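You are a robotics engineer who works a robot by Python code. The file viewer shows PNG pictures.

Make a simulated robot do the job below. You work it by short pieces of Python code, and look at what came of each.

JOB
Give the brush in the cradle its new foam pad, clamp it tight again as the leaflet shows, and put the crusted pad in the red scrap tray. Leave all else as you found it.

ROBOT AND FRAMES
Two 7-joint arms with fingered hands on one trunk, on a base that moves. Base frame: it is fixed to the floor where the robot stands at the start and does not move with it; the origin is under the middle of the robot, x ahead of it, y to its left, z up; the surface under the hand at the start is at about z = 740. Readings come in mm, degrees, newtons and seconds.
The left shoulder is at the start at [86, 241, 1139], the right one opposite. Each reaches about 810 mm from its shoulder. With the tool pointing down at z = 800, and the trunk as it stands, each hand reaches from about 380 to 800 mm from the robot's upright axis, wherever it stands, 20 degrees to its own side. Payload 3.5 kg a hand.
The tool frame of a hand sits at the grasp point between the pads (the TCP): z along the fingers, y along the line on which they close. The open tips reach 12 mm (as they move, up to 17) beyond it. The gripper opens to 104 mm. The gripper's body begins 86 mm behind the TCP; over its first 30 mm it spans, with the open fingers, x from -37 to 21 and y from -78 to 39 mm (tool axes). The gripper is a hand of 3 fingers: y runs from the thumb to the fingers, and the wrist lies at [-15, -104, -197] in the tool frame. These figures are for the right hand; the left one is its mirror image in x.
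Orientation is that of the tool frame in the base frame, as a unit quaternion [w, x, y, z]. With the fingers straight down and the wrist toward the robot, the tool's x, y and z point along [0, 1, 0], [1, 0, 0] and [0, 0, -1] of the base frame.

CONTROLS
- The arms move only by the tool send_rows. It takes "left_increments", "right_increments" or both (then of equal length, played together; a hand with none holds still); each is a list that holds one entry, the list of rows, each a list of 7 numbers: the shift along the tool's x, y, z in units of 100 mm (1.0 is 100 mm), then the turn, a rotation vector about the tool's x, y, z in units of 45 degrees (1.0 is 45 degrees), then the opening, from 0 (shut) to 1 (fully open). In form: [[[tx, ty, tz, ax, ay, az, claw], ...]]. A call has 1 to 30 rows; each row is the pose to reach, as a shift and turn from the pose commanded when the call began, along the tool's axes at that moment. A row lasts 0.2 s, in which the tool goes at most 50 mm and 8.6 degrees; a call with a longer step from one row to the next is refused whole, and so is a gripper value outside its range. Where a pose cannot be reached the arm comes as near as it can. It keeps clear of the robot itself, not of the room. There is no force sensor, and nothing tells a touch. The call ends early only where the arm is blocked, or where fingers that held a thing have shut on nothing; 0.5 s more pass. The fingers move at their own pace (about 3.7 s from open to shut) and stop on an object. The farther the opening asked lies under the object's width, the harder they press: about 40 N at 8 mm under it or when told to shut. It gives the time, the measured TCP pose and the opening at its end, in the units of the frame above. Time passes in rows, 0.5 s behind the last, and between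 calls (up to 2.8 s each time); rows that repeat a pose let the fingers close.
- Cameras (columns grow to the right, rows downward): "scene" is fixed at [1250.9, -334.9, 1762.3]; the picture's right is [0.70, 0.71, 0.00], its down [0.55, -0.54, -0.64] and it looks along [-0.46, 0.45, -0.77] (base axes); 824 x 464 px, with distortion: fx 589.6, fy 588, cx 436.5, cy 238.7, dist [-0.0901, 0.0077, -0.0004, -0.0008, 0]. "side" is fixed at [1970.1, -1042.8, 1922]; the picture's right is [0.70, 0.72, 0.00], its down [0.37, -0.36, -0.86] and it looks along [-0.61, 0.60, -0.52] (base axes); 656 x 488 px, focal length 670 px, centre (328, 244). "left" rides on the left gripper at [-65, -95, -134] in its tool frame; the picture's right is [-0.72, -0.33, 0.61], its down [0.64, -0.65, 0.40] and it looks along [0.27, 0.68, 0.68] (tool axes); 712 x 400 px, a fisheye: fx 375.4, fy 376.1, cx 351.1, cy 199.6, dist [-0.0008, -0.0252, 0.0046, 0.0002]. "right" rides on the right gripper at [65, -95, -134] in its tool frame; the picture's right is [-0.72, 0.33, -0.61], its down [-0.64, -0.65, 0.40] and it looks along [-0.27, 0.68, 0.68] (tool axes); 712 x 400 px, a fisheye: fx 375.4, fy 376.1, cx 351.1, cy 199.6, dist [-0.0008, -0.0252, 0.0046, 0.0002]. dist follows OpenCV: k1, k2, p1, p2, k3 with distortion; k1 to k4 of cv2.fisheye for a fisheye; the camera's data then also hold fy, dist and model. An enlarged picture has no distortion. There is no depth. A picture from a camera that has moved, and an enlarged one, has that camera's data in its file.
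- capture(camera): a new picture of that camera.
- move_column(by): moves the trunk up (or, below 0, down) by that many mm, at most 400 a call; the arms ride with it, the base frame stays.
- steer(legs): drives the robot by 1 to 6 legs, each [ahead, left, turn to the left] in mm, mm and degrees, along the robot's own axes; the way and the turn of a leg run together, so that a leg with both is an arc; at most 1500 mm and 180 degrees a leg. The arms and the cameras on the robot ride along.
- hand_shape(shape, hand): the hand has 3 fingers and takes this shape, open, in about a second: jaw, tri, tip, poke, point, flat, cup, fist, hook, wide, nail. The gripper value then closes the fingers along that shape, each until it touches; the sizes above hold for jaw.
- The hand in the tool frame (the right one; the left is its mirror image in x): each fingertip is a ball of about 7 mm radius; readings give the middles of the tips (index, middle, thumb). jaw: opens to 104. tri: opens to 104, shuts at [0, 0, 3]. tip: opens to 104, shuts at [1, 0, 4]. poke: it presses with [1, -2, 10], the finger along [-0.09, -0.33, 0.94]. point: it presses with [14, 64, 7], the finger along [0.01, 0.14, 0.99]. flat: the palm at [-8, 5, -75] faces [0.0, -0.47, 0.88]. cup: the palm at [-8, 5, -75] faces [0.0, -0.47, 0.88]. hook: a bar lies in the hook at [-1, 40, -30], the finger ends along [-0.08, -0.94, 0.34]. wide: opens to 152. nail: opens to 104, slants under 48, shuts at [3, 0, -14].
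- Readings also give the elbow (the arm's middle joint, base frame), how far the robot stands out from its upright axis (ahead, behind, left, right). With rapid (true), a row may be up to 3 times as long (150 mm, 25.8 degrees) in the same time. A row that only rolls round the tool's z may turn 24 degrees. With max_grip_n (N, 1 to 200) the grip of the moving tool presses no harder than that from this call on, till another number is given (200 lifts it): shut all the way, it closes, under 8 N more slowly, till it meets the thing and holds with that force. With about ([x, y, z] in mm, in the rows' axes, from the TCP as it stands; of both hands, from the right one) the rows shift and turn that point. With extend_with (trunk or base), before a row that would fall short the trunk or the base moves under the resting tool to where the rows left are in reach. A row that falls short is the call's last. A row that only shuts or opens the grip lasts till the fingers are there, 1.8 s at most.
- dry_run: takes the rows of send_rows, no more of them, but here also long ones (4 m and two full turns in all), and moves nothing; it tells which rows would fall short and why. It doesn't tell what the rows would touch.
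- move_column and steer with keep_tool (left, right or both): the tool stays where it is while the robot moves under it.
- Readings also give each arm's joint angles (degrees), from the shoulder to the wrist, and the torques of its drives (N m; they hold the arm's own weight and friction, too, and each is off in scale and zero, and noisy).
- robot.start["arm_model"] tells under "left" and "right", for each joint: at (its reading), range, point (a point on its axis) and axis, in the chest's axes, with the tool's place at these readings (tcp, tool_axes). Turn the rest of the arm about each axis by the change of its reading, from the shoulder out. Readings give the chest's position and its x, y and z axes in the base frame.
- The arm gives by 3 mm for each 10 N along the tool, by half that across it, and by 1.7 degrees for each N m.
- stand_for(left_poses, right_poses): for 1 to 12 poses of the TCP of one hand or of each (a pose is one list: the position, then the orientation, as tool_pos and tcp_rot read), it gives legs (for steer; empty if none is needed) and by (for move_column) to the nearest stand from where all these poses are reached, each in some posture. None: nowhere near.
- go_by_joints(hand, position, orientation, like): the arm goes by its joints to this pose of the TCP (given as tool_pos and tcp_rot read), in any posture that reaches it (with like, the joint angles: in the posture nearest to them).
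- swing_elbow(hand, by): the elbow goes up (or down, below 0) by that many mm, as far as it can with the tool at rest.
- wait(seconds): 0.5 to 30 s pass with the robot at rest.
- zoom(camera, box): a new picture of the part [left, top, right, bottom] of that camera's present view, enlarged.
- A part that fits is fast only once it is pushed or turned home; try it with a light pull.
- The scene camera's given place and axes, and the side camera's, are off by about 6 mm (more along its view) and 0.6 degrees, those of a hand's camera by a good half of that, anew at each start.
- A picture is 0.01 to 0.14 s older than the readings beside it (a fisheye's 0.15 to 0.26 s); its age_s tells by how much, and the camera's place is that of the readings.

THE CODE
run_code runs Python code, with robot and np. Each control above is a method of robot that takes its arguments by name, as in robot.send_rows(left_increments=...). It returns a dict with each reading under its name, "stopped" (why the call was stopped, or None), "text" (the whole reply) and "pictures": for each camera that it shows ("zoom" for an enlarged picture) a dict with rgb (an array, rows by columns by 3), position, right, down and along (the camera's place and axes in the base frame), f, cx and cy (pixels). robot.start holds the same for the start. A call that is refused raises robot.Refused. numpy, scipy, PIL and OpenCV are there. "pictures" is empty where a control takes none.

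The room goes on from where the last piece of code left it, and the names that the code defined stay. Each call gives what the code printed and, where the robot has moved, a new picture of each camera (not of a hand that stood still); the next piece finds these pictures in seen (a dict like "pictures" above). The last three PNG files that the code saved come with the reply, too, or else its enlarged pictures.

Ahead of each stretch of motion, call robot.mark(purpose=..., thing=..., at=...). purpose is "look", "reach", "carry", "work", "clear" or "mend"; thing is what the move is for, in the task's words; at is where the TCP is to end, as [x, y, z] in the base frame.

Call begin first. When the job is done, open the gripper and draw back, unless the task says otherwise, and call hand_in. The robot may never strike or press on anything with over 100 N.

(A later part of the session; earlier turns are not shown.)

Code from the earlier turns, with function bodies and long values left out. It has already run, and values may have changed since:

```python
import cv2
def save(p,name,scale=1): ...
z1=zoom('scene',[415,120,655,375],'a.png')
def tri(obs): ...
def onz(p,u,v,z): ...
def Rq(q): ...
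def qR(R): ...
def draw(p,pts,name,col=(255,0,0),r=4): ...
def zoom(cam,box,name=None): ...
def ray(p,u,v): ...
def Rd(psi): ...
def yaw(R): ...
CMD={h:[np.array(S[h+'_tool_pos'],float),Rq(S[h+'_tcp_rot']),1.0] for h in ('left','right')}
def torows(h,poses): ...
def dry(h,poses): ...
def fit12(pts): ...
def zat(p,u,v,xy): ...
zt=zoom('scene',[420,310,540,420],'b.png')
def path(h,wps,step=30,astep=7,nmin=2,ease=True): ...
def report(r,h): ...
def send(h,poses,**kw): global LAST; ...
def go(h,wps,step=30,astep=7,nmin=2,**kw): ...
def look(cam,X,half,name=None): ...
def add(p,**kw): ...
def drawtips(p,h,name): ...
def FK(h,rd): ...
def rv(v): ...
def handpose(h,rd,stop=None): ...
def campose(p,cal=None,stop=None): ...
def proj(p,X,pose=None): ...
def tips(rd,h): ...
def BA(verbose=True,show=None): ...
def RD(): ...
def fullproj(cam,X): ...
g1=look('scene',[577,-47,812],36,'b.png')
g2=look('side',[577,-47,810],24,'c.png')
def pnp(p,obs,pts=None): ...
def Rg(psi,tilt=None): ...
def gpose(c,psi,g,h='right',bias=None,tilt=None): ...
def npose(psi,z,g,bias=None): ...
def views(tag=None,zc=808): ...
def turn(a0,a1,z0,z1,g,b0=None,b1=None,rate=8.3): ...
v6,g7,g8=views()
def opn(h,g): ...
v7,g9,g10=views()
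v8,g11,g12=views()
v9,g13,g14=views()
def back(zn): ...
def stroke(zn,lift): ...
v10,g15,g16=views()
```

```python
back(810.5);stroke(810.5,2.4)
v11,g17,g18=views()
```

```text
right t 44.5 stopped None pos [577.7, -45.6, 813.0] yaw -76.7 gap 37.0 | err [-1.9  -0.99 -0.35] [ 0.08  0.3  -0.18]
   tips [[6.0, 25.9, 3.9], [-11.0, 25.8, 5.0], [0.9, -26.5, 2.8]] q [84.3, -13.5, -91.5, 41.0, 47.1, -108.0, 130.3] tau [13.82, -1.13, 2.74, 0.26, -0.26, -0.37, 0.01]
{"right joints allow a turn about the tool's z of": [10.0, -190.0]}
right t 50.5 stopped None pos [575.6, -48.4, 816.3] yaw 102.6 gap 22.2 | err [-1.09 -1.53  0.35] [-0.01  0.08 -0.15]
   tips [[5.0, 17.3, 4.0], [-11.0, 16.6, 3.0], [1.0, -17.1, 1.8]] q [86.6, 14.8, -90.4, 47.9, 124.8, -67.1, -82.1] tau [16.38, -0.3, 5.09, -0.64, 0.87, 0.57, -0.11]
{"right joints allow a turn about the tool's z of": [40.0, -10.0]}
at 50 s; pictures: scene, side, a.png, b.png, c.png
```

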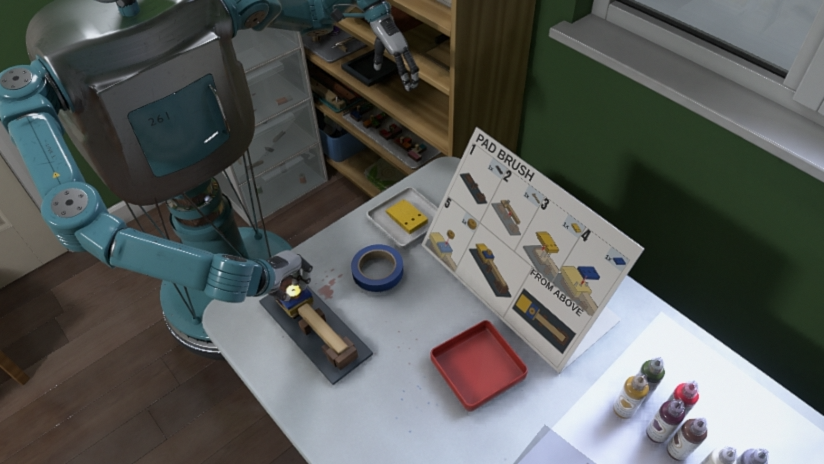

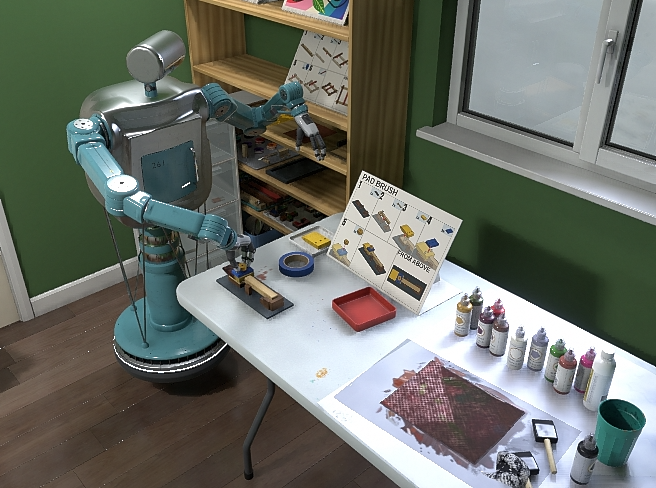

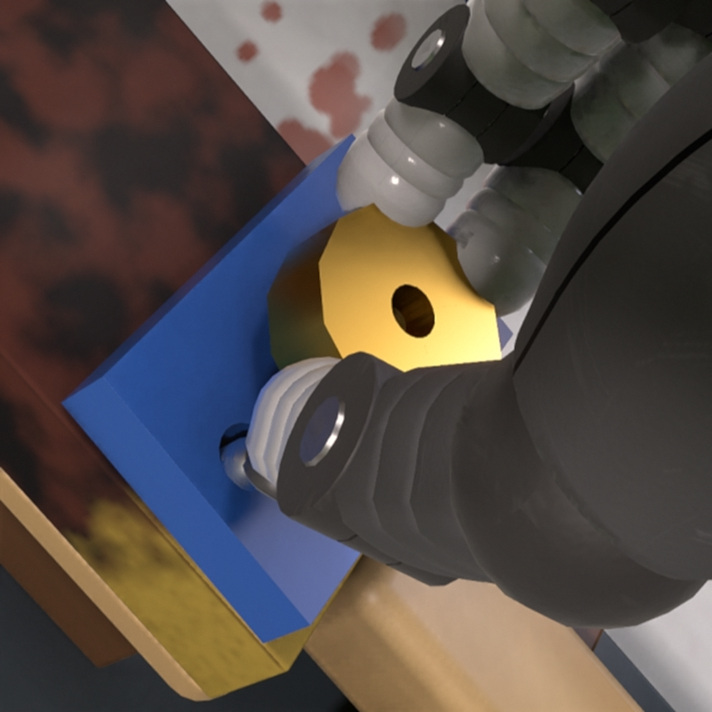

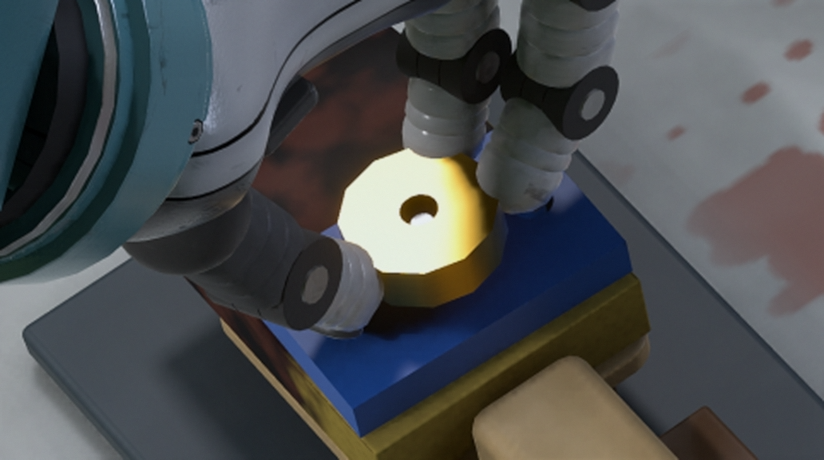

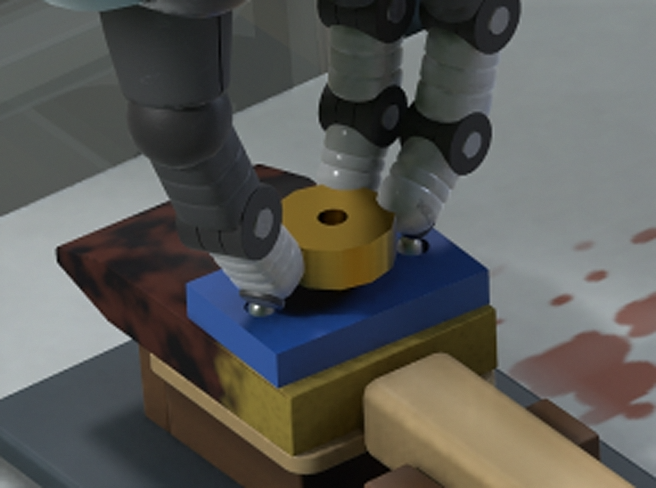

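```python
back(811.0);stroke(811.0,2.2)
v12,g19,g20=views()
```

```text
right t 56.7 stopped None pos [577.1, -44.5, 814.5] yaw -76.8 gap 38.8 | err [-2.5   0.11  0.65] [ 0.44  0.23 -0.29]
   tips [[7.0, 26.3, 4.1], [-11.0, 25.1, 2.7], [0.6, -27.1, 2.6]] q [84.4, -13.0, -91.3, 42.1, 47.2, -108.2, 130.8] tau [13.29, -0.78, 2.55, 0.38, -0.44, -0.52, 0.08]
{"right joints allow a turn about the tool's z of": [10.0, -190.0]}
right t 62.9 stopped None pos [575.7, -48.1, 816.4] yaw 102.7 gap 19.2 | err [-0.99 -1.23  0.15] [-0.02  0.19 -0.04]
   tips [[6.2, 15.5, 4.9], [-11.1, 16.5, 4.2], [1.1, -18.4, 3.4]] q [86.2, 14.4, -89.7, 47.1, 124.2, -67.6, -82.2] tau [16.25, -0.35, 5.19, -0.53, 0.86, 0.88, -0.18]
{"right joints allow a turn about the tool's z of": [40.0, -10.0]}
at 63 s; pictures: scene, right, side, a.png, b.png, c.png
```

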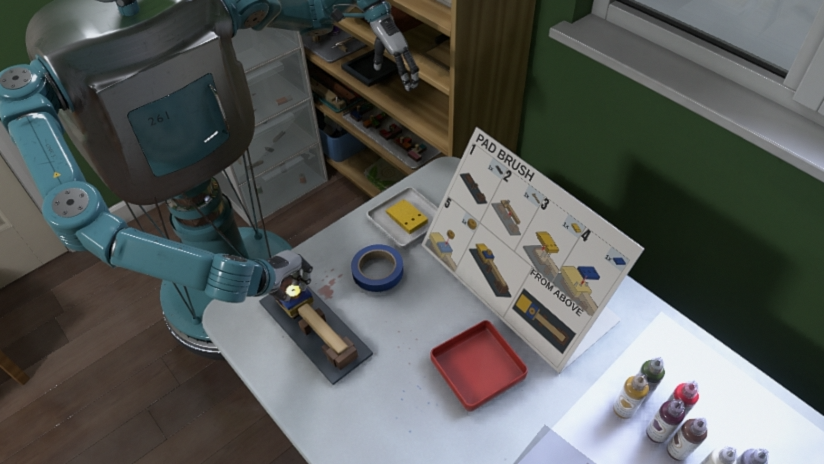

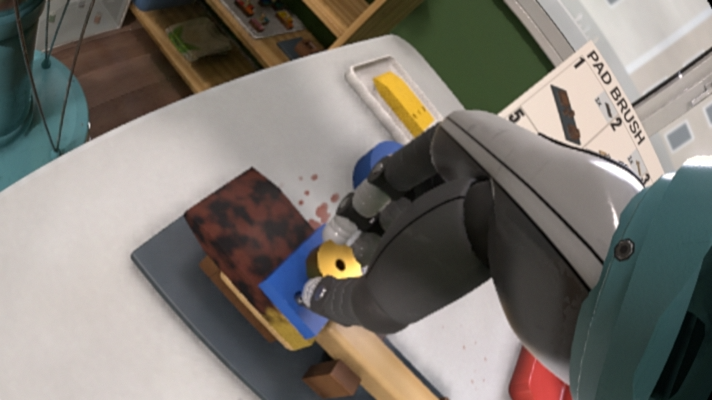

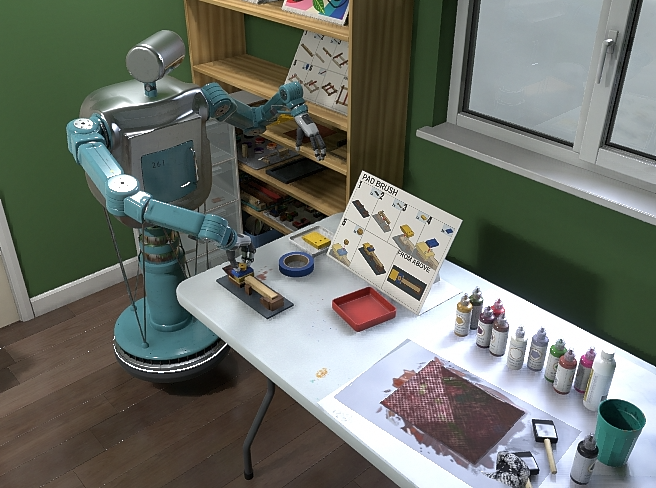

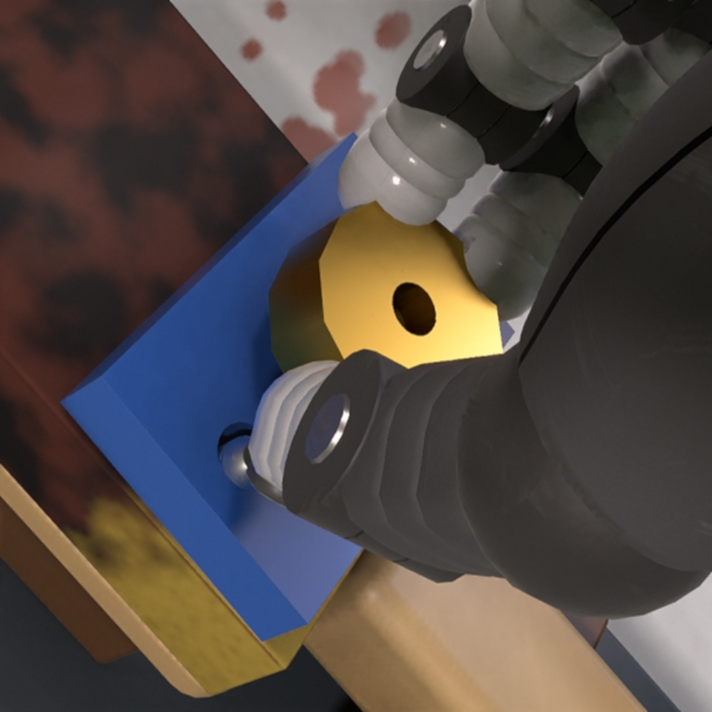

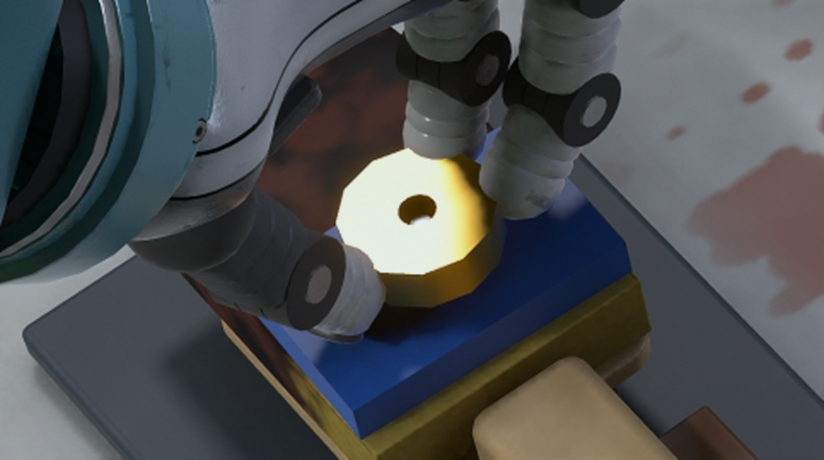

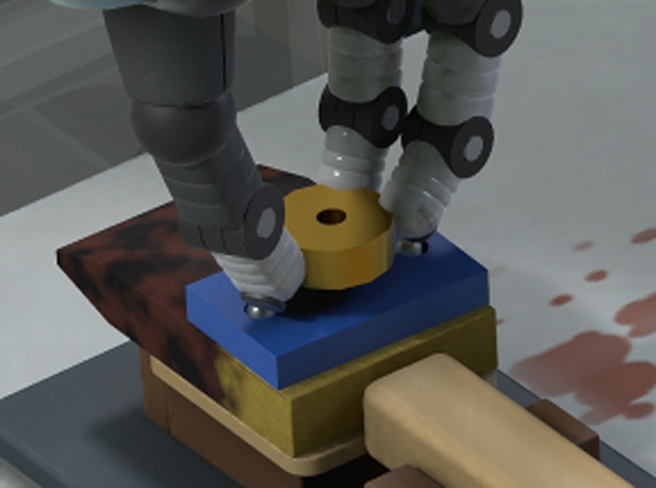

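```python
def track(ref,img,box,s=22):
    l,t,r,b=box
    A=cv2.GaussianBlur(ref['rgb'],(0,0),1).astype(np.float32)[t:b,l:r]
    B=cv2.GaussianBlur(img['rgb'],(0,0),1).astype(np.float32)
    B=cv2.copyMakeBorder(B,s,s,s,s,cv2.BORDER_REPLICATE)[t:b+2*s,l:r+2*s]
    m=cv2.matchTemplate(B,A,cv2.TM_CCOEFF_NORMED);_,mx,_,(x,y)=cv2.minMaxLoc(m)
    if 0<x<2*s and 0<y<2*s:
        dx=(m[y,x-1]-m[y,x+1])/(2*(m[y,x-1]-2*m[y,x]+m[y,x+1]));dy=(m[y-1,x]-m[y+1,x])/(2*(m[y-1,x]-2*m[y,x]+m[y+1,x]))
    else: dx=dy=0
    return np.array([x+dx-s+ref['cx']-img['cx'],y+dy-s+ref['cy']-img['cy']]),mx
sc=-(proj(g2,[577,-47,813])-proj(g2,[577,-47,812]))[1]
def rise(g):
    n,m1=track(g12,g,(305,213,353,246));h,m2=track(g12,g,(355,350,470,450));w,m3=track(g12,g,(260,445,340,485))
    return 'nut up %.2f  handle up %.2f head up %.2f  nut-handle %.2f  (%.2f %.2f %.2f)'%(-n[1]/sc,-h[1]/sc,-w[1]/sc,(h[1]*1.15-n[1])/sc,m1,m2,m3)
for n,g in [('0',g2),('.5',g8),('.5o',g10),('1',g12),('1p',g14),('1.5',g16),('2',g18),('2.5',g20)]: print(n,rise(g))
save(np.hstack([g['rgb'][185:250,385:450] for g in (g1,g7,g11,g13,g15,g17,g19)]),'a.png',2.5)
```

```text
0 nut up -0.88  handle up -0.28 head up -0.30  nut-handle -0.56  (0.87 0.98 0.99)
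.5 nut up -0.66  handle up -0.16 head up -0.34  nut-handle -0.47  (0.95 1.00 0.99)
.5o nut up -0.14  handle up 0.00 head up 0.14  nut-handle -0.15  (0.86 0.99 1.00)
1 nut up 0.00  handle up 0.00 head up -0.00  nut-handle -0.00  (1.00 1.00 1.00)
1p nut up 1.59  handle up 1.12 head up 1.74  nut-handle 0.30  (0.99 1.00 0.99)
1.5 nut up 0.90  handle up 0.48 head up 0.40  nut-handle 0.35  (0.98 1.00 0.99)
2 nut up 3.03  handle up 1.70 head up 2.17  nut-handle 1.08  (0.97 1.00 1.00)
2.5 nut up 3.13  handle up 1.42 head up 1.69  nut-handle 1.50  (0.97 1.00 0.99)
at 63 s; pictures: a.png
```

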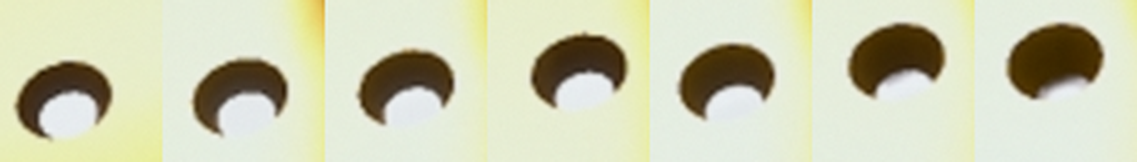

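```python
back(811.5);stroke(811.5,2.2)
v13,g21,g22=views();print(rise(g22))
```

```text
right t 69.1 stopped None pos [578.8, -45.5, 815.1] yaw -76.4 gap 36.8 | err [-0.8  -0.89  0.75] [0.22 0.1  0.07]
   tips [[5.7, 25.7, 4.2], [-11.2, 25.2, 4.2], [0.2, -26.5, 3.5]] q [84.5, -12.9, -91.6, 42.3, 47.2, -108.1, 130.6] tau [13.49, -1.76, 2.98, -0.33, -0.32, -0.49, 0.05]
{"right joints allow a turn about the tool's z of": [10.0, -190.0]}
right t 75.1 stopped None pos [574.2, -48.0, 818.7] yaw 102.8 gap 20.7 | err [-2.49 -1.13  1.95] [ 0.23 -0.02 -0.05]
   tips [[6.2, 16.3, 4.0], [-10.4, 16.0, 4.2], [1.0, -18.2, 2.8]] q [86.8, 15.2, -90.7, 48.8, 125.0, -66.7, -81.9] tau [16.36, -0.49, 5.62, -0.67, 0.88, 0.87, -0.2]
{"right joints allow a turn about the tool's z of": [40.0, -10.0]}
nut up 3.64  handle up 1.44 head up 1.72  nut-handle 1.99  (0.97 1.00 0.99)
at 75 s; pictures: scene, side, a.png, b.png, c.png
```

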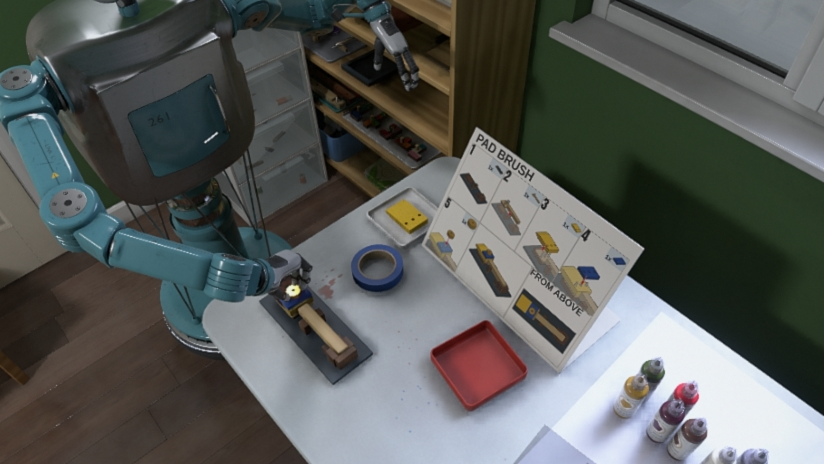

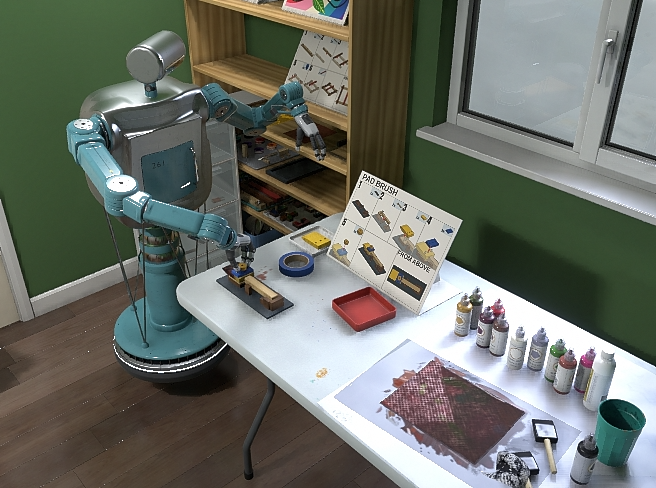

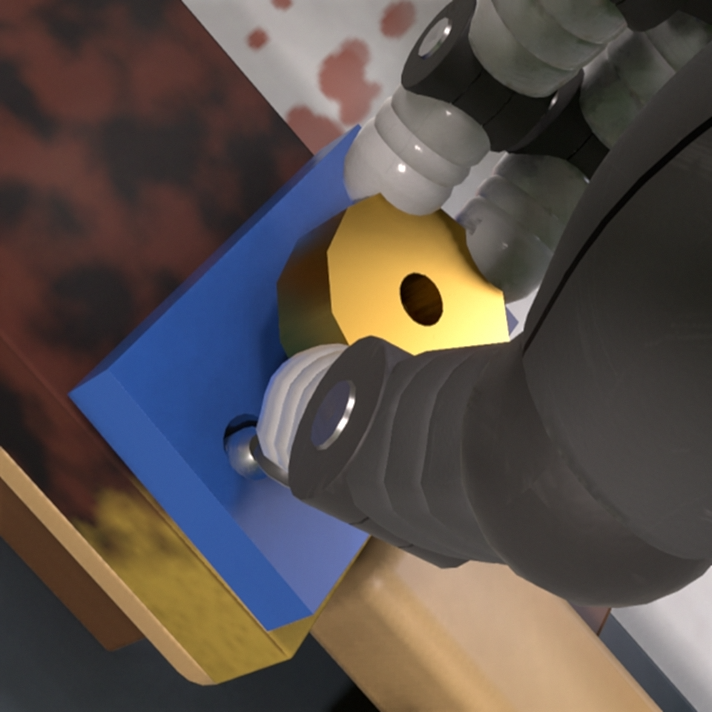

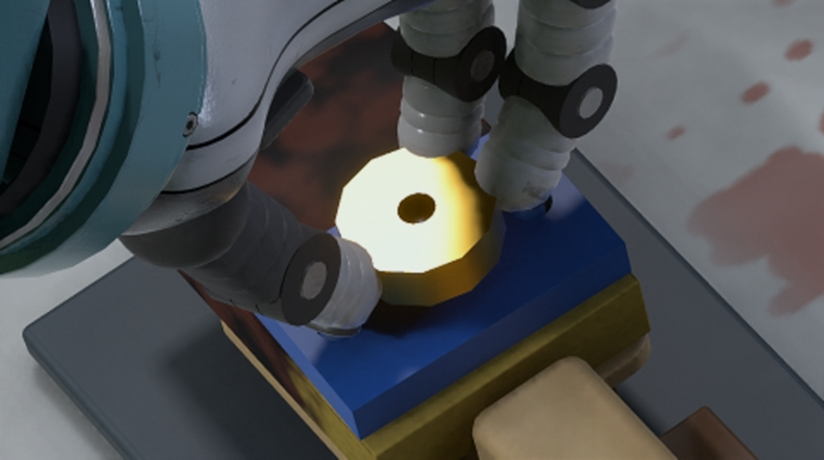

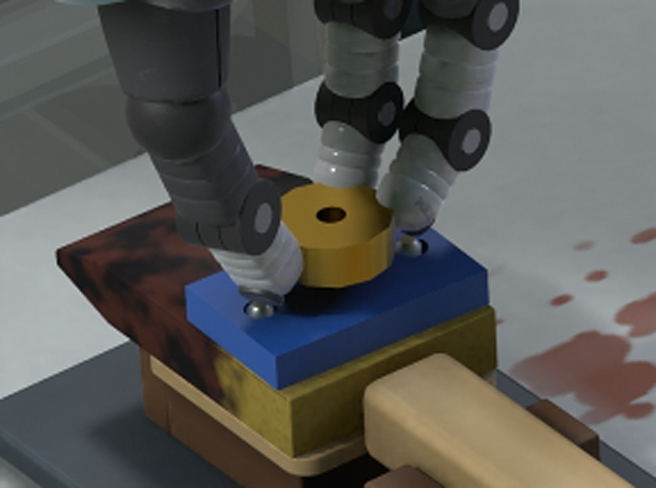

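```python
def risev(g):
    n,m1=track(g12,g,(305,213,353,246),60);h,m2=track(g12,g,(355,350,470,450));w,m3=track(g12,g,(260,445,340,485))
    return -n[1]/sc,-w[1]/sc,min(m1,m3)
k=6;prev=risev(g22);print(prev)
for i in range(3):
    zn=809+.5*k-.2
    back(zn);stroke(zn,2.0);k+=1
    g=look('side',[577,-47,810],24);cur=risev(g);adv=(cur[0]-cur[1])-(prev[0]-prev[1]);print('STROKE',k,cur,'adv',adv);prev=cur
    if not(.25<adv<.8) or cur[1]<.35 or cur[2]<.85: break
v14,g23,g24=views()
```

```text
(np.float64(3.642392104003901), np.float64(1.719005585070674), 0.9746666550636292)
right t 81.2 stopped None pos [577.3, -45.4, 814.1] yaw -76.7 gap 36.8 | err [-2.3  -0.79 -0.55] [ 0.19  0.32 -0.18]
   tips [[6.6, 26.5, 5.0], [-10.8, 25.0, 4.2], [0.5, -26.9, 2.6]] q [84.3, -12.9, -91.3, 42.2, 47.3, -108.4, 130.7] tau [13.27, -1.57, 2.78, -0.16, -0.38, -0.49, 0.07]
{"right joints allow a turn about the tool's z of": [10.0, -190.0]}
right t 87.2 stopped None pos [574.8, -48.3, 816.1] yaw 102.8 gap 19.9 | err [-1.89 -1.43 -0.75] [-0.01  0.07 -0.04]
   tips [[7.0, 15.8, 4.1], [-10.9, 16.8, 2.2], [0.1, -17.6, 3.3]] q [86.4, 15.0, -89.7, 48.5, 123.9, -67.2, -81.5] tau [14.32, -1.55, 4.85, 0.75, 1.43, -0.27, 0.05]
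{"right joints allow a turn about the tool's z of": [40.0, -10.0]}
STROKE 7 (np.float64(4.654884969773582), np.float64(2.255184770933141), 0.9729936718940735) adv 0.47631367990721407
right t 93.7 stopped None pos [577.7, -46.1, 815.0] yaw -76.4 gap 36.7 | err [-1.9  -1.49 -0.15] [-0.13  0.06  0.06]
   tips [[6.6, 25.8, 3.9], [-10.7, 25.5, 3.1], [-0.2, -26.3, 2.9]] q [84.2, -13.2, -91.0, 41.9, 46.5, -108.5, 130.4] tau [13.25, -1.44, 2.48, -0.01, -0.43, -0.55, 0.08]
{"right joints allow a turn about the tool's z of": [10.0, -190.0]}
right t 99.7 stopped None pos [575.2, -47.4, 817.8] yaw 102.6 gap 19.7 | err [-1.49 -0.53  0.45] [ 0.12 -0.02 -0.16]
   tips [[6.1, 16.7, 4.1], [-12.1, 16.2, 4.2], [-0.8, -18.2, 2.9]] q [87.7, 14.8, -93.0, 48.1, 127.4, -66.0, -82.6] tau [15.65, -0.45, 5.29, -0.39, 0.91, 0.77, -0.11]
{"right joints allow a turn about the tool's z of": [40.0, -10.0]}
STROKE 8 (np.float64(5.794833363994153), np.float64(2.955300279321622), 0.9752863049507141) adv 0.43983288583208946
right t 105.9 stopped None pos [577.6, -45.8, 815.0] yaw -76.7 gap 36.4 | err [-2.   -1.19 -0.65] [ 0.44  0.23 -0.18]
   tips [[6.9, 26.3, 3.9], [-11.8, 26.0, 3.7], [-0.4, -26.9, 2.7]] q [85.6, -12.7, -93.9, 42.8, 50.4, -107.5, 131.6] tau [13.6, -0.83, 2.33, 0.09, -0.42, -0.43, 0.07]
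{"right joints allow a turn about the tool's z of": [10.0, -130.0]}
right t 111.7 stopped None pos [574.7, -47.0, 818.1] yaw 102.7 gap 18.9 | err [-1.99 -0.13  0.25] [ 0.19  0.33 -0.03]
   tips [[6.1, 15.8, 4.2], [-9.5, 17.4, 4.0], [0.0, -17.6, 2.6]] q [86.7, 14.7, -90.3, 47.7, 125.0, -67.4, -82.1] tau [15.21, 0.0, 4.64, -0.17, 0.83, -0.06, 0.03]
{"right joints allow a turn about the tool's z of": [40.0, -10.0]}
STROKE 9 (np.float64(5.698645938425293), np.float64(-0.08135579071196651), 0.9642303586006165) adv 2.9404686444647288
at 112 s; pictures: scene, side, a.png, b.png, c.png
```

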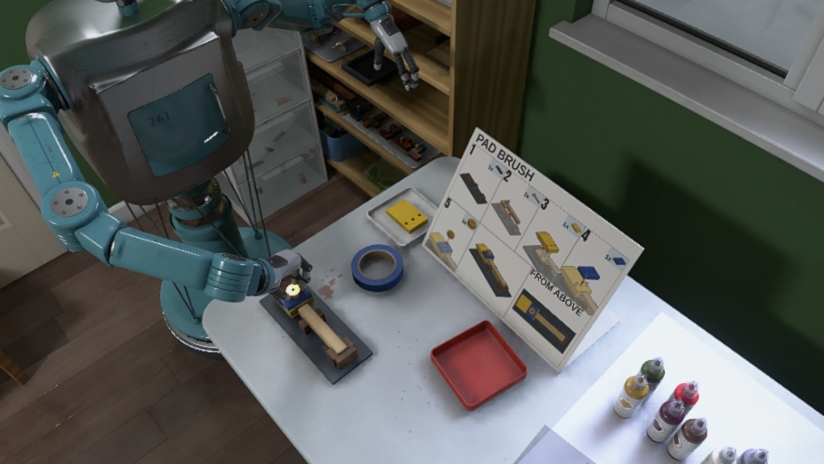

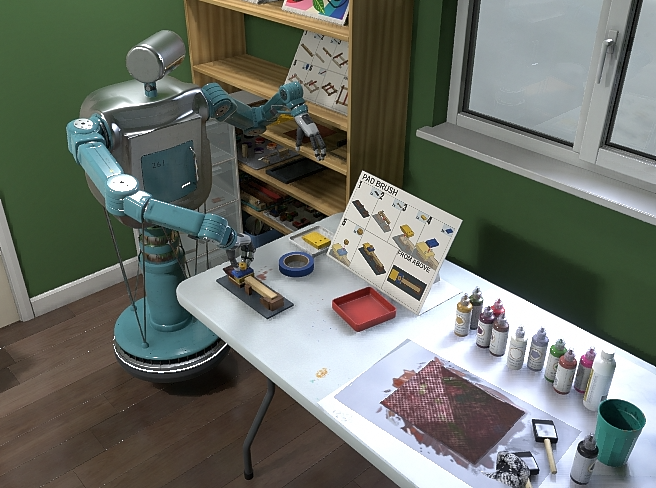

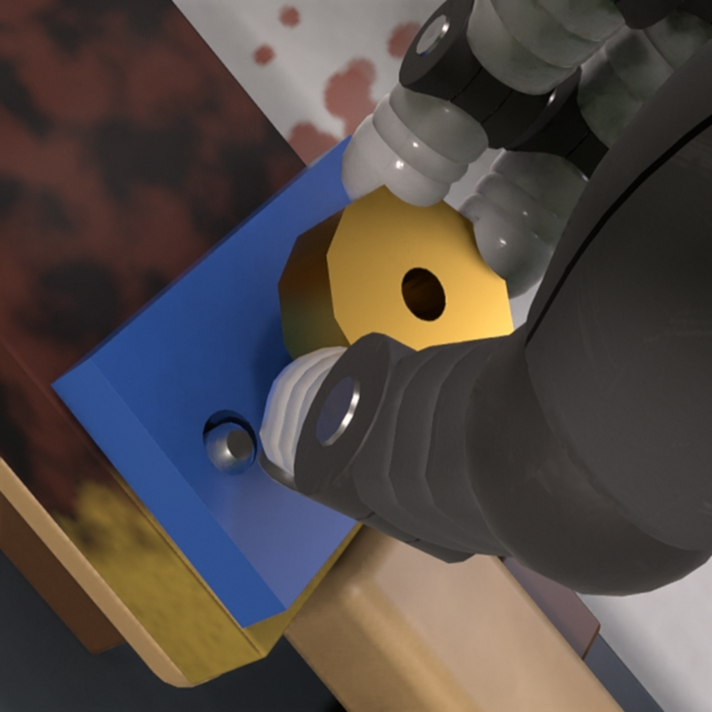

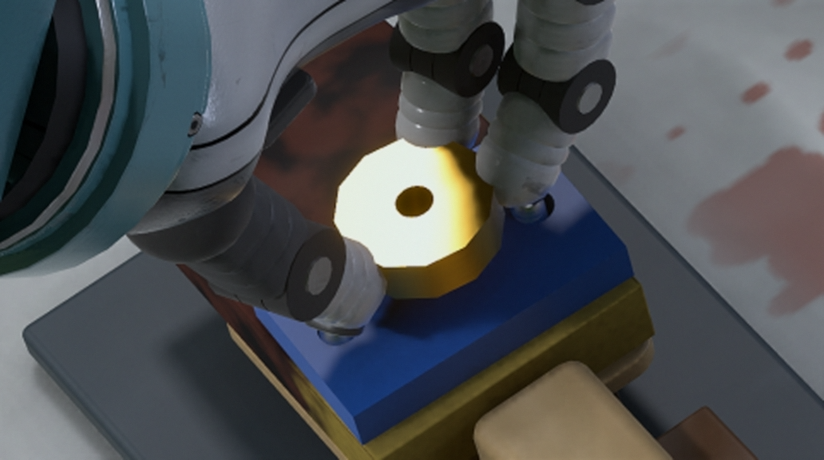

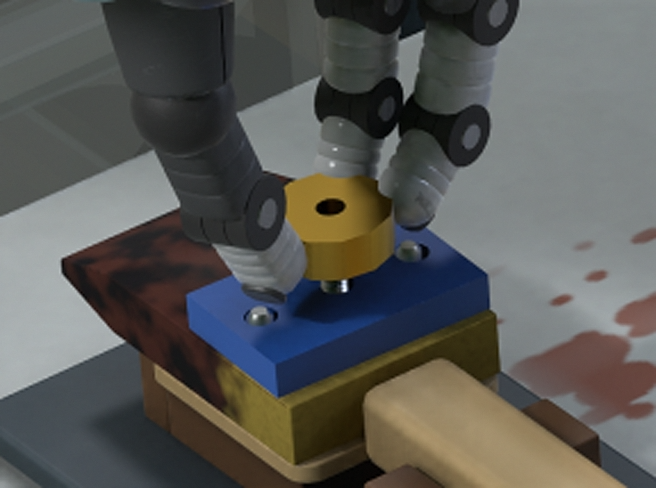

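```python
w1=zoom('scene',[190,150,650,464]);w1['rd']=RD()
def ortho(p,x0,x1,y0,y1,z,s=1.2):
    # picture: columns = -y, rows = -x
    ys=np.arange(y1,y0,-1/s);xs=np.arange(x1,x0,-1/s);Y,X=np.meshgrid(ys,xs)
    u=proj(p,np.stack([X,Y,np.full_like(X,z)],-1)).astype(np.float32)
    return cv2.remap(p['rgb'],u[...,0],u[...,1],cv2.INTER_LINEAR)
im=ortho(w1,400,1100,-300,500,741)
for x in range(400,1101,100):
    cv2.line(im,(0,int((1100-x)*1.2)),(960,int((1100-x)*1.2)),(255,255,0),1);cv2.putText(im,str(x),(0,int((1100-x)*1.2)-2),0,.4,(255,255,0))
for y in range(-300,501,100):
    cv2.line(im,(int((500-y)*1.2),0),(int((500-y)*1.2),840),(255,255,0),1);cv2.putText(im,str(y),(int((500-y)*1.2)+2,12),0,.4,(255,255,0))
save(im,'a.png')
w2=zoom('side',[280,160,480,345],'b.png');w2['rd']=RD()
for uv in [(205,165),(440,37),(613,250),(368,402)]: print(onz(zt,*uv,771))
print(zat(zt,375,421,onz(zt,370,398,771)[:2]))
```

```text
[844.52  69.56 771.  ]
[875.62 199.53 771.  ]
[1007.09  169.65  771.  ]
[977.44  37.39 771.  ]
[979.47  41.31 748.36]
at 112 s; pictures: a.png, b.png
```

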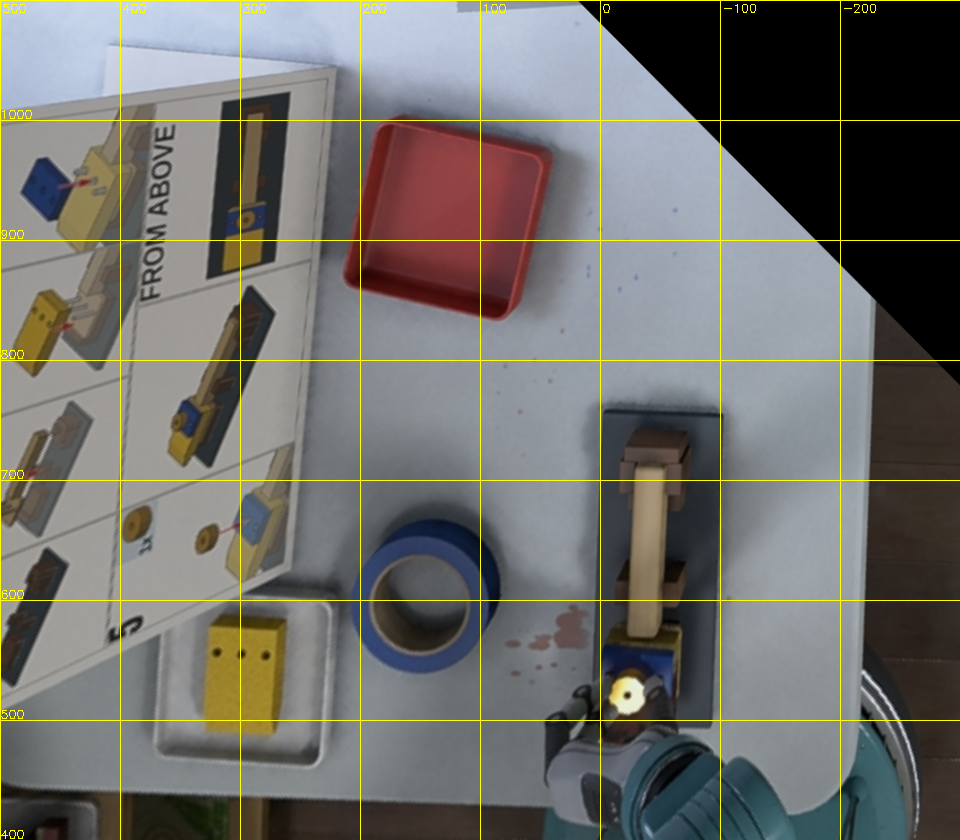

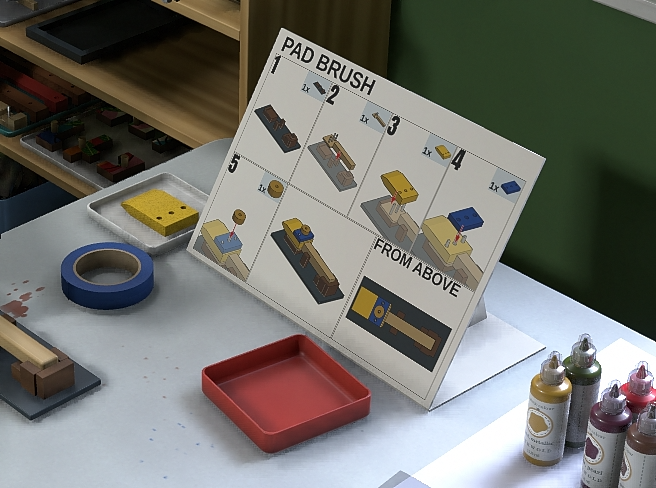

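```python
LF={'tl':tri([(z1,305,15),(w2,281,28)]),'tr':tri([(z1,606,231),(w2,546,157)]),'bl':tri([(z1,208,225),(w2,187,250)]),'br':tri([(z1,452,454),(w2,429,410)])}
print(LF)
def P7(p): return [float(v) for v in list(p[0])+list(qR(p[1]))]
L=lambda c,psi,g=.7,**k: gpose(c,psi,g,h='left',**k)
for psi in (-13,-45,-103):
    print(psi,robot.stand_for(left_poses=[P7(L([920,119,755],psi))])['text'])
print(robot.stand_for(left_poses=[P7(L([920,119,755],-13)),P7(L([577,-46,795],-92)),P7(L([545,290,752],-93))],right_poses=[P7(npose(a,810,0)) for a in (-76,0,102)])['text'])
print(robot.stand_for(left_poses=[P7(L([577,-46,795],-92)),P7(L([545,290,752],-93)),P7(L([490,90,750],-92))])['text'])
r=dry('left',[L([480,200,930],-50),L([577,-46,870],-92),L([577,-46,795],-92),L([577,-46,840],-92),L([490,90,800],-92),L([490,90,750],-92),L([545,290,830],-93),L([545,290,752],-93)])
r=dry('left',[L([480,200,930],-50),L([577,-46,870],-92),L([800,80,850],-30),L([920,119,755],-13)])
```

```text
{'tl': (array([ 645.29,  401.6 , 1008.8 ]), array([0.02, 0.02])), 'tr': (array([1061.45,  366.87, 1009.03]), array([1.21, 1.21])), 'bl': (array([632.64, 254.46, 748.9 ]), array([0.62, 0.62])), 'br': (array([1046.39,  219.6 ,  744.09]), array([1.79, 1.79]))}
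-13 legs: [[225.0, -75.0, 0.0]]
by: -100.0
-45 legs: [[150.0, 0.0, 0.0], [0.0, 0.0, -15.0]]
by: -200.0
-103 legs: [[300.0, 75.0, 0.0], [0.0, 0.0, -60.0]]
by: 0.0
legs: [[150.0, 0.0, 0.0], [0.0, 0.0, -15.0]]
by: -200.0
legs: []
by: -200.0
every row is in reach
left fingertips at the last pose, as now bent (base frame): [[535.0, 234.0, 755.0], [552.0, 232.0, 755.0], [547.0, 350.0, 747.0]]
left hand would fall short: row 3, 4 (row 3: the arm is stretched; short by 106.0 mm and 25.0 degrees; no clear posture reaches the last pose from here; it does with the base 200.0 mm ahead and 0.0 to the left and the trunk moved by -150.0; with extend_with the robot looks for a place from which the rows are in reach)
left fingertips at the last pose, as now bent (base frame): [[974.0, 101.0, 758.0], [979.0, 117.0, 757.0], [862.0, 133.0, 750.0]]
at 112 s; pictures: scene, side
```

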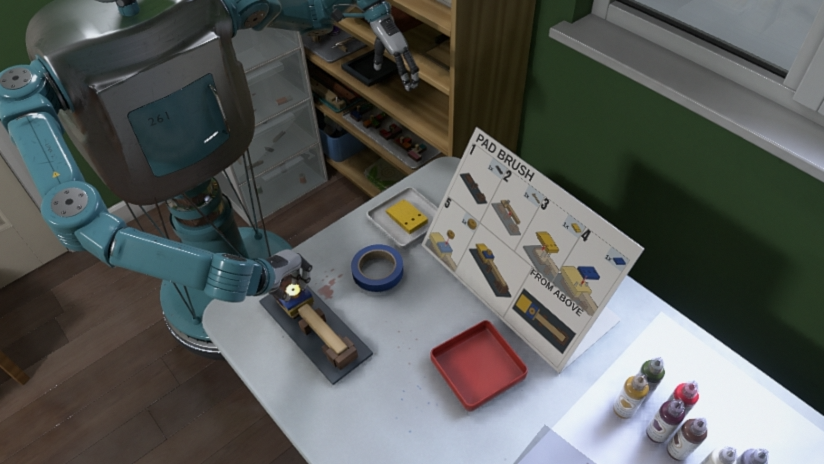

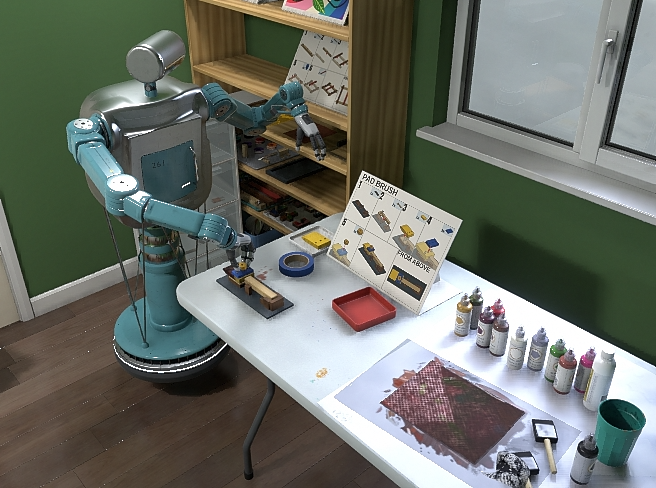

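```python
def dry(h,poses):
    r=robot.dry_run(**{h+'_increments':[torows(h,poses)]});print(r['text'].split('\n')[0]);return r
c=[577,-46,810]
r=dry('left',[L([480,200,930],-30),L([577,-46,870],-30)]+[L(c,a) for a in range(-30,100,10)])
r=dry('left',[L([480,200,930],-30),L([577,-46,870],-30)]+[L(c,a) for a in range(-30,-179,-10)])
for psi in (20,47,77):
    print(psi,robot.stand_for(right_poses=[P7(gpose([920,115,755],psi,.5))])['text'])
r=dry('right',[gpose([577,-46,850],100,.15),gpose([485,50,830],70,.15),gpose([485,50,750],70,.15),gpose([485,50,830],70,.15),gpose([540,-45,830],88,.15),gpose([540,-45,785],88,.15),gpose([540,-45,850],88,.15),gpose([500,-200,830],60,.15),gpose([480,-330,830],60,.15)])
```

```text
left hand would fall short: row 12, 13, 14, 15 (row 12: joint 2 at its end (1 is at the shoulder); short by 1.0 mm and 7.0 degrees; no clear posture reaches the last pose from here; it does with the base 100.0 mm ahead and 0.0 to the left and the trunk moved by -150.0; with extend_with the robot looks for a place from which the rows are in reach)
left hand would fall short: row 11, 12, 13, 14, 15, 16, 17 (row 11: the arm is stretched; short by 1.0 mm and 3.0 degrees; no clear posture reaches the last pose from here; it does with the base 100.0 mm ahead and 0.0 to the left and the trunk moved by -150.0; with extend_with the robot looks for a place from which the rows are in reach)
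20 legs: [[225.0, 75.0, 0.0], [0.0, 0.0, 15.0]]
by: -100.0
47 legs: [[225.0, 150.0, 0.0], [0.0, 0.0, 15.0]]
by: -100.0
77 legs: [[225.0, 75.0, 0.0], [0.0, 0.0, 30.0]]
by: -100.0
every row is in reach
at 112 s; pictures: scene, side
```

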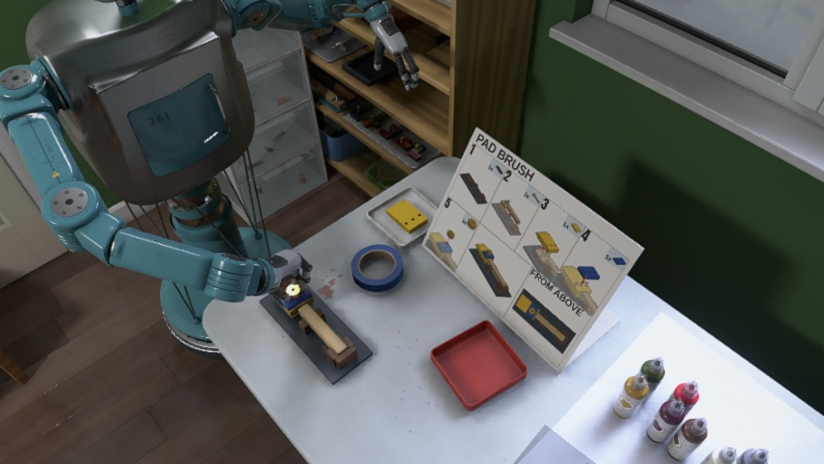

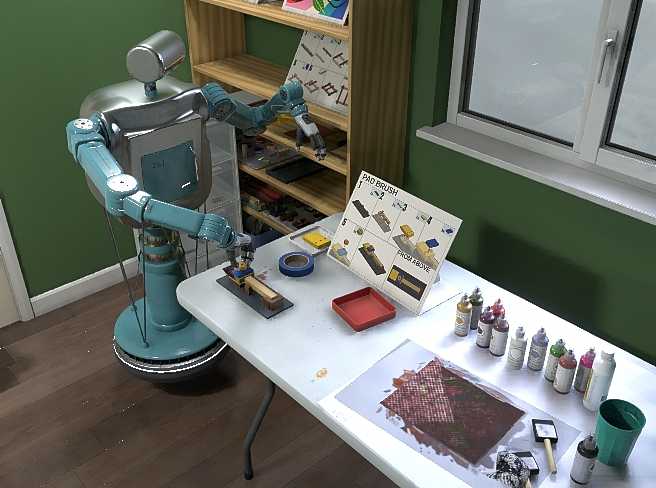

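```python
robot.mark(purpose='carry',thing='thumb nut, to a clear spot on the table',at=[485,45,754])
b=(1.2,.3,0)
NS=np.array([485,45,0.])
rows=[npose(102.8,z,.15,b) for z in (817.5,822,828,836)]
sv=[x for x in CMD['right']];CMD['right']=list(rows[-1])
rows+=path('right',[gpose([560,-28,850],98,.15,bias=b),gpose([500,32,820],80,.15,bias=b),gpose(NS+[0,0,762],72.8,.15,bias=b)],step=22);CMD['right']=sv
send('right',rows)
n1=look('right',NS+[0,0,758],80,'a.png');n2=look('scene',NS+[0,0,758],36,'b.png');n3=look('side',NS+[0,0,758],24,'c.png')
```

```text
right t 115.1 stopped None pos [481.6, 44.3, 765.5] yaw 73.1 gap 19.0 | err [-3.15 -0.71  0.95] [0.15 0.07 0.28]
   tips [[6.1, 15.8, 4.2], [-10.8, 17.9, 4.2], [0.0, -17.6, 2.6]] q [96.2, 15.7, -120.7, 90.1, 76.0, -16.9, 11.7] tau [13.48, 0.77, 5.57, -0.28, 0.09, 0.66, 0.08]
{"right joints allow a turn about the tool's z of": [0.0, 0.0]}
at 115 s; pictures: scene, right, side, a.png, b.png, c.png
```

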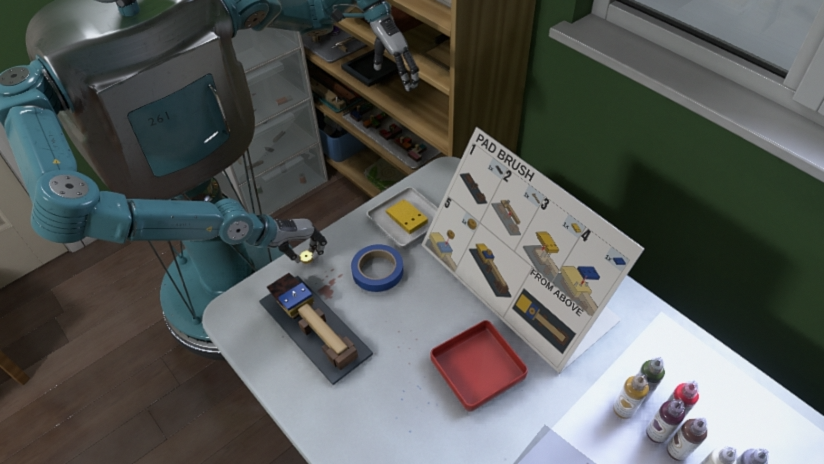

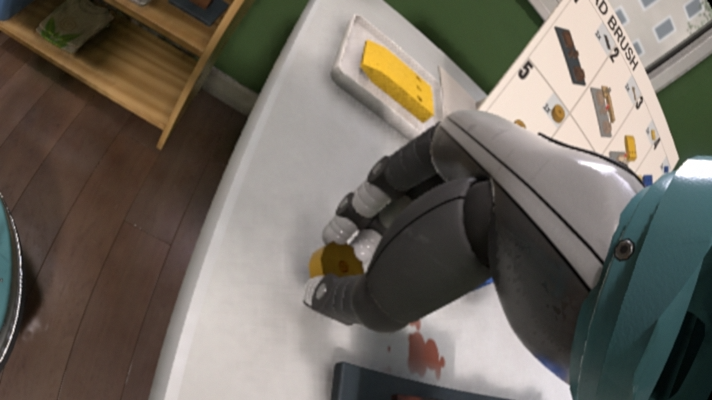

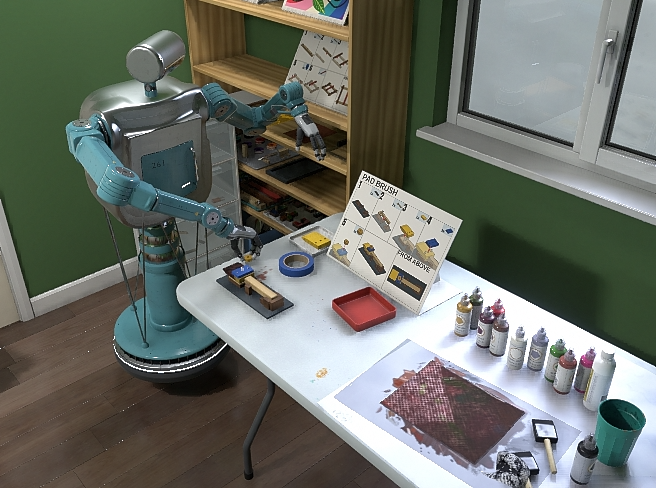

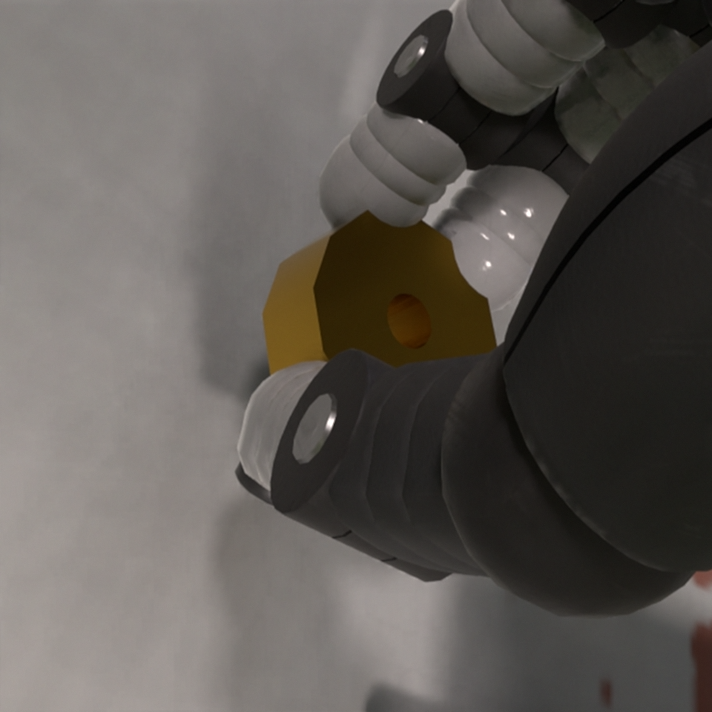

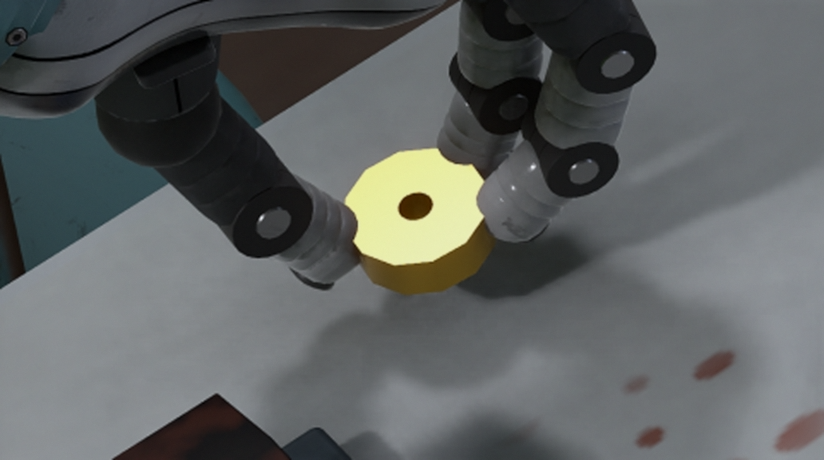

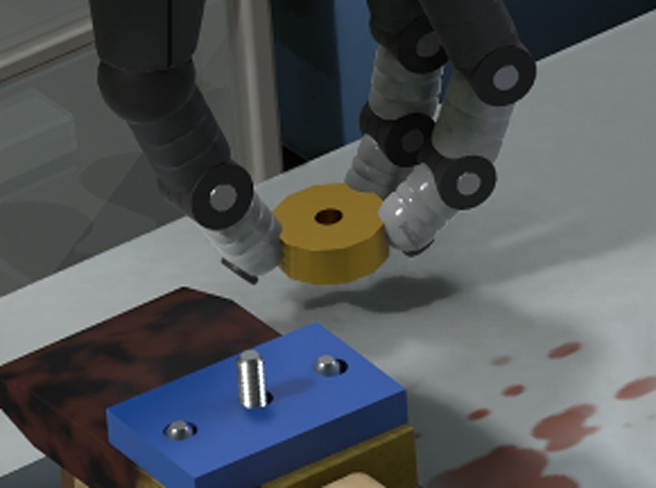

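```python
X,e=tri([(n1,409,320),(n2,415,206),(n3,328,217)]);print(X,e)
send('right',[gpose(NS+[0,0,z],72.8,.15,bias=b) for z in (758,754,751.8,750.6)])
n4=look('right',NS+[0,0,750],80,'a.png');n5=look('scene',NS+[0,0,758],36,'b.png');n6=look('side',NS+[0,0,758],24,'c.png')
d,m=track(n3,n6,(300,195,360,250),60);print(d/sc,m, (proj(n3,X-[0,0,11.4])-proj(n3,X))/sc)
```

```text
[486.09  44.83 765.51] [0.2  0.09 0.17]
right t 116.3 stopped None pos [482.4, 45.5, 753.6] yaw 73.1 gap 19.2 | err [-2.35  0.49  0.45] [ 0.13 -0.05  0.27]
   tips [[6.1, 15.8, 4.2], [-10.8, 17.9, 4.2], [0.0, -17.6, 2.6]] q [94.7, 14.9, -120.9, 88.3, 76.1, -16.1, 10.6] tau [11.96, 0.62, 4.37, -0.64, 0.2, 0.42, 0.01]
{"right joints allow a turn about the tool's z of": [0.0, 0.0]}
[2.5 9.8] 0.9853463172912598 [ 0.75 10.67]
at 116 s; pictures: scene, right, side, a.png, b.png, c.png
```

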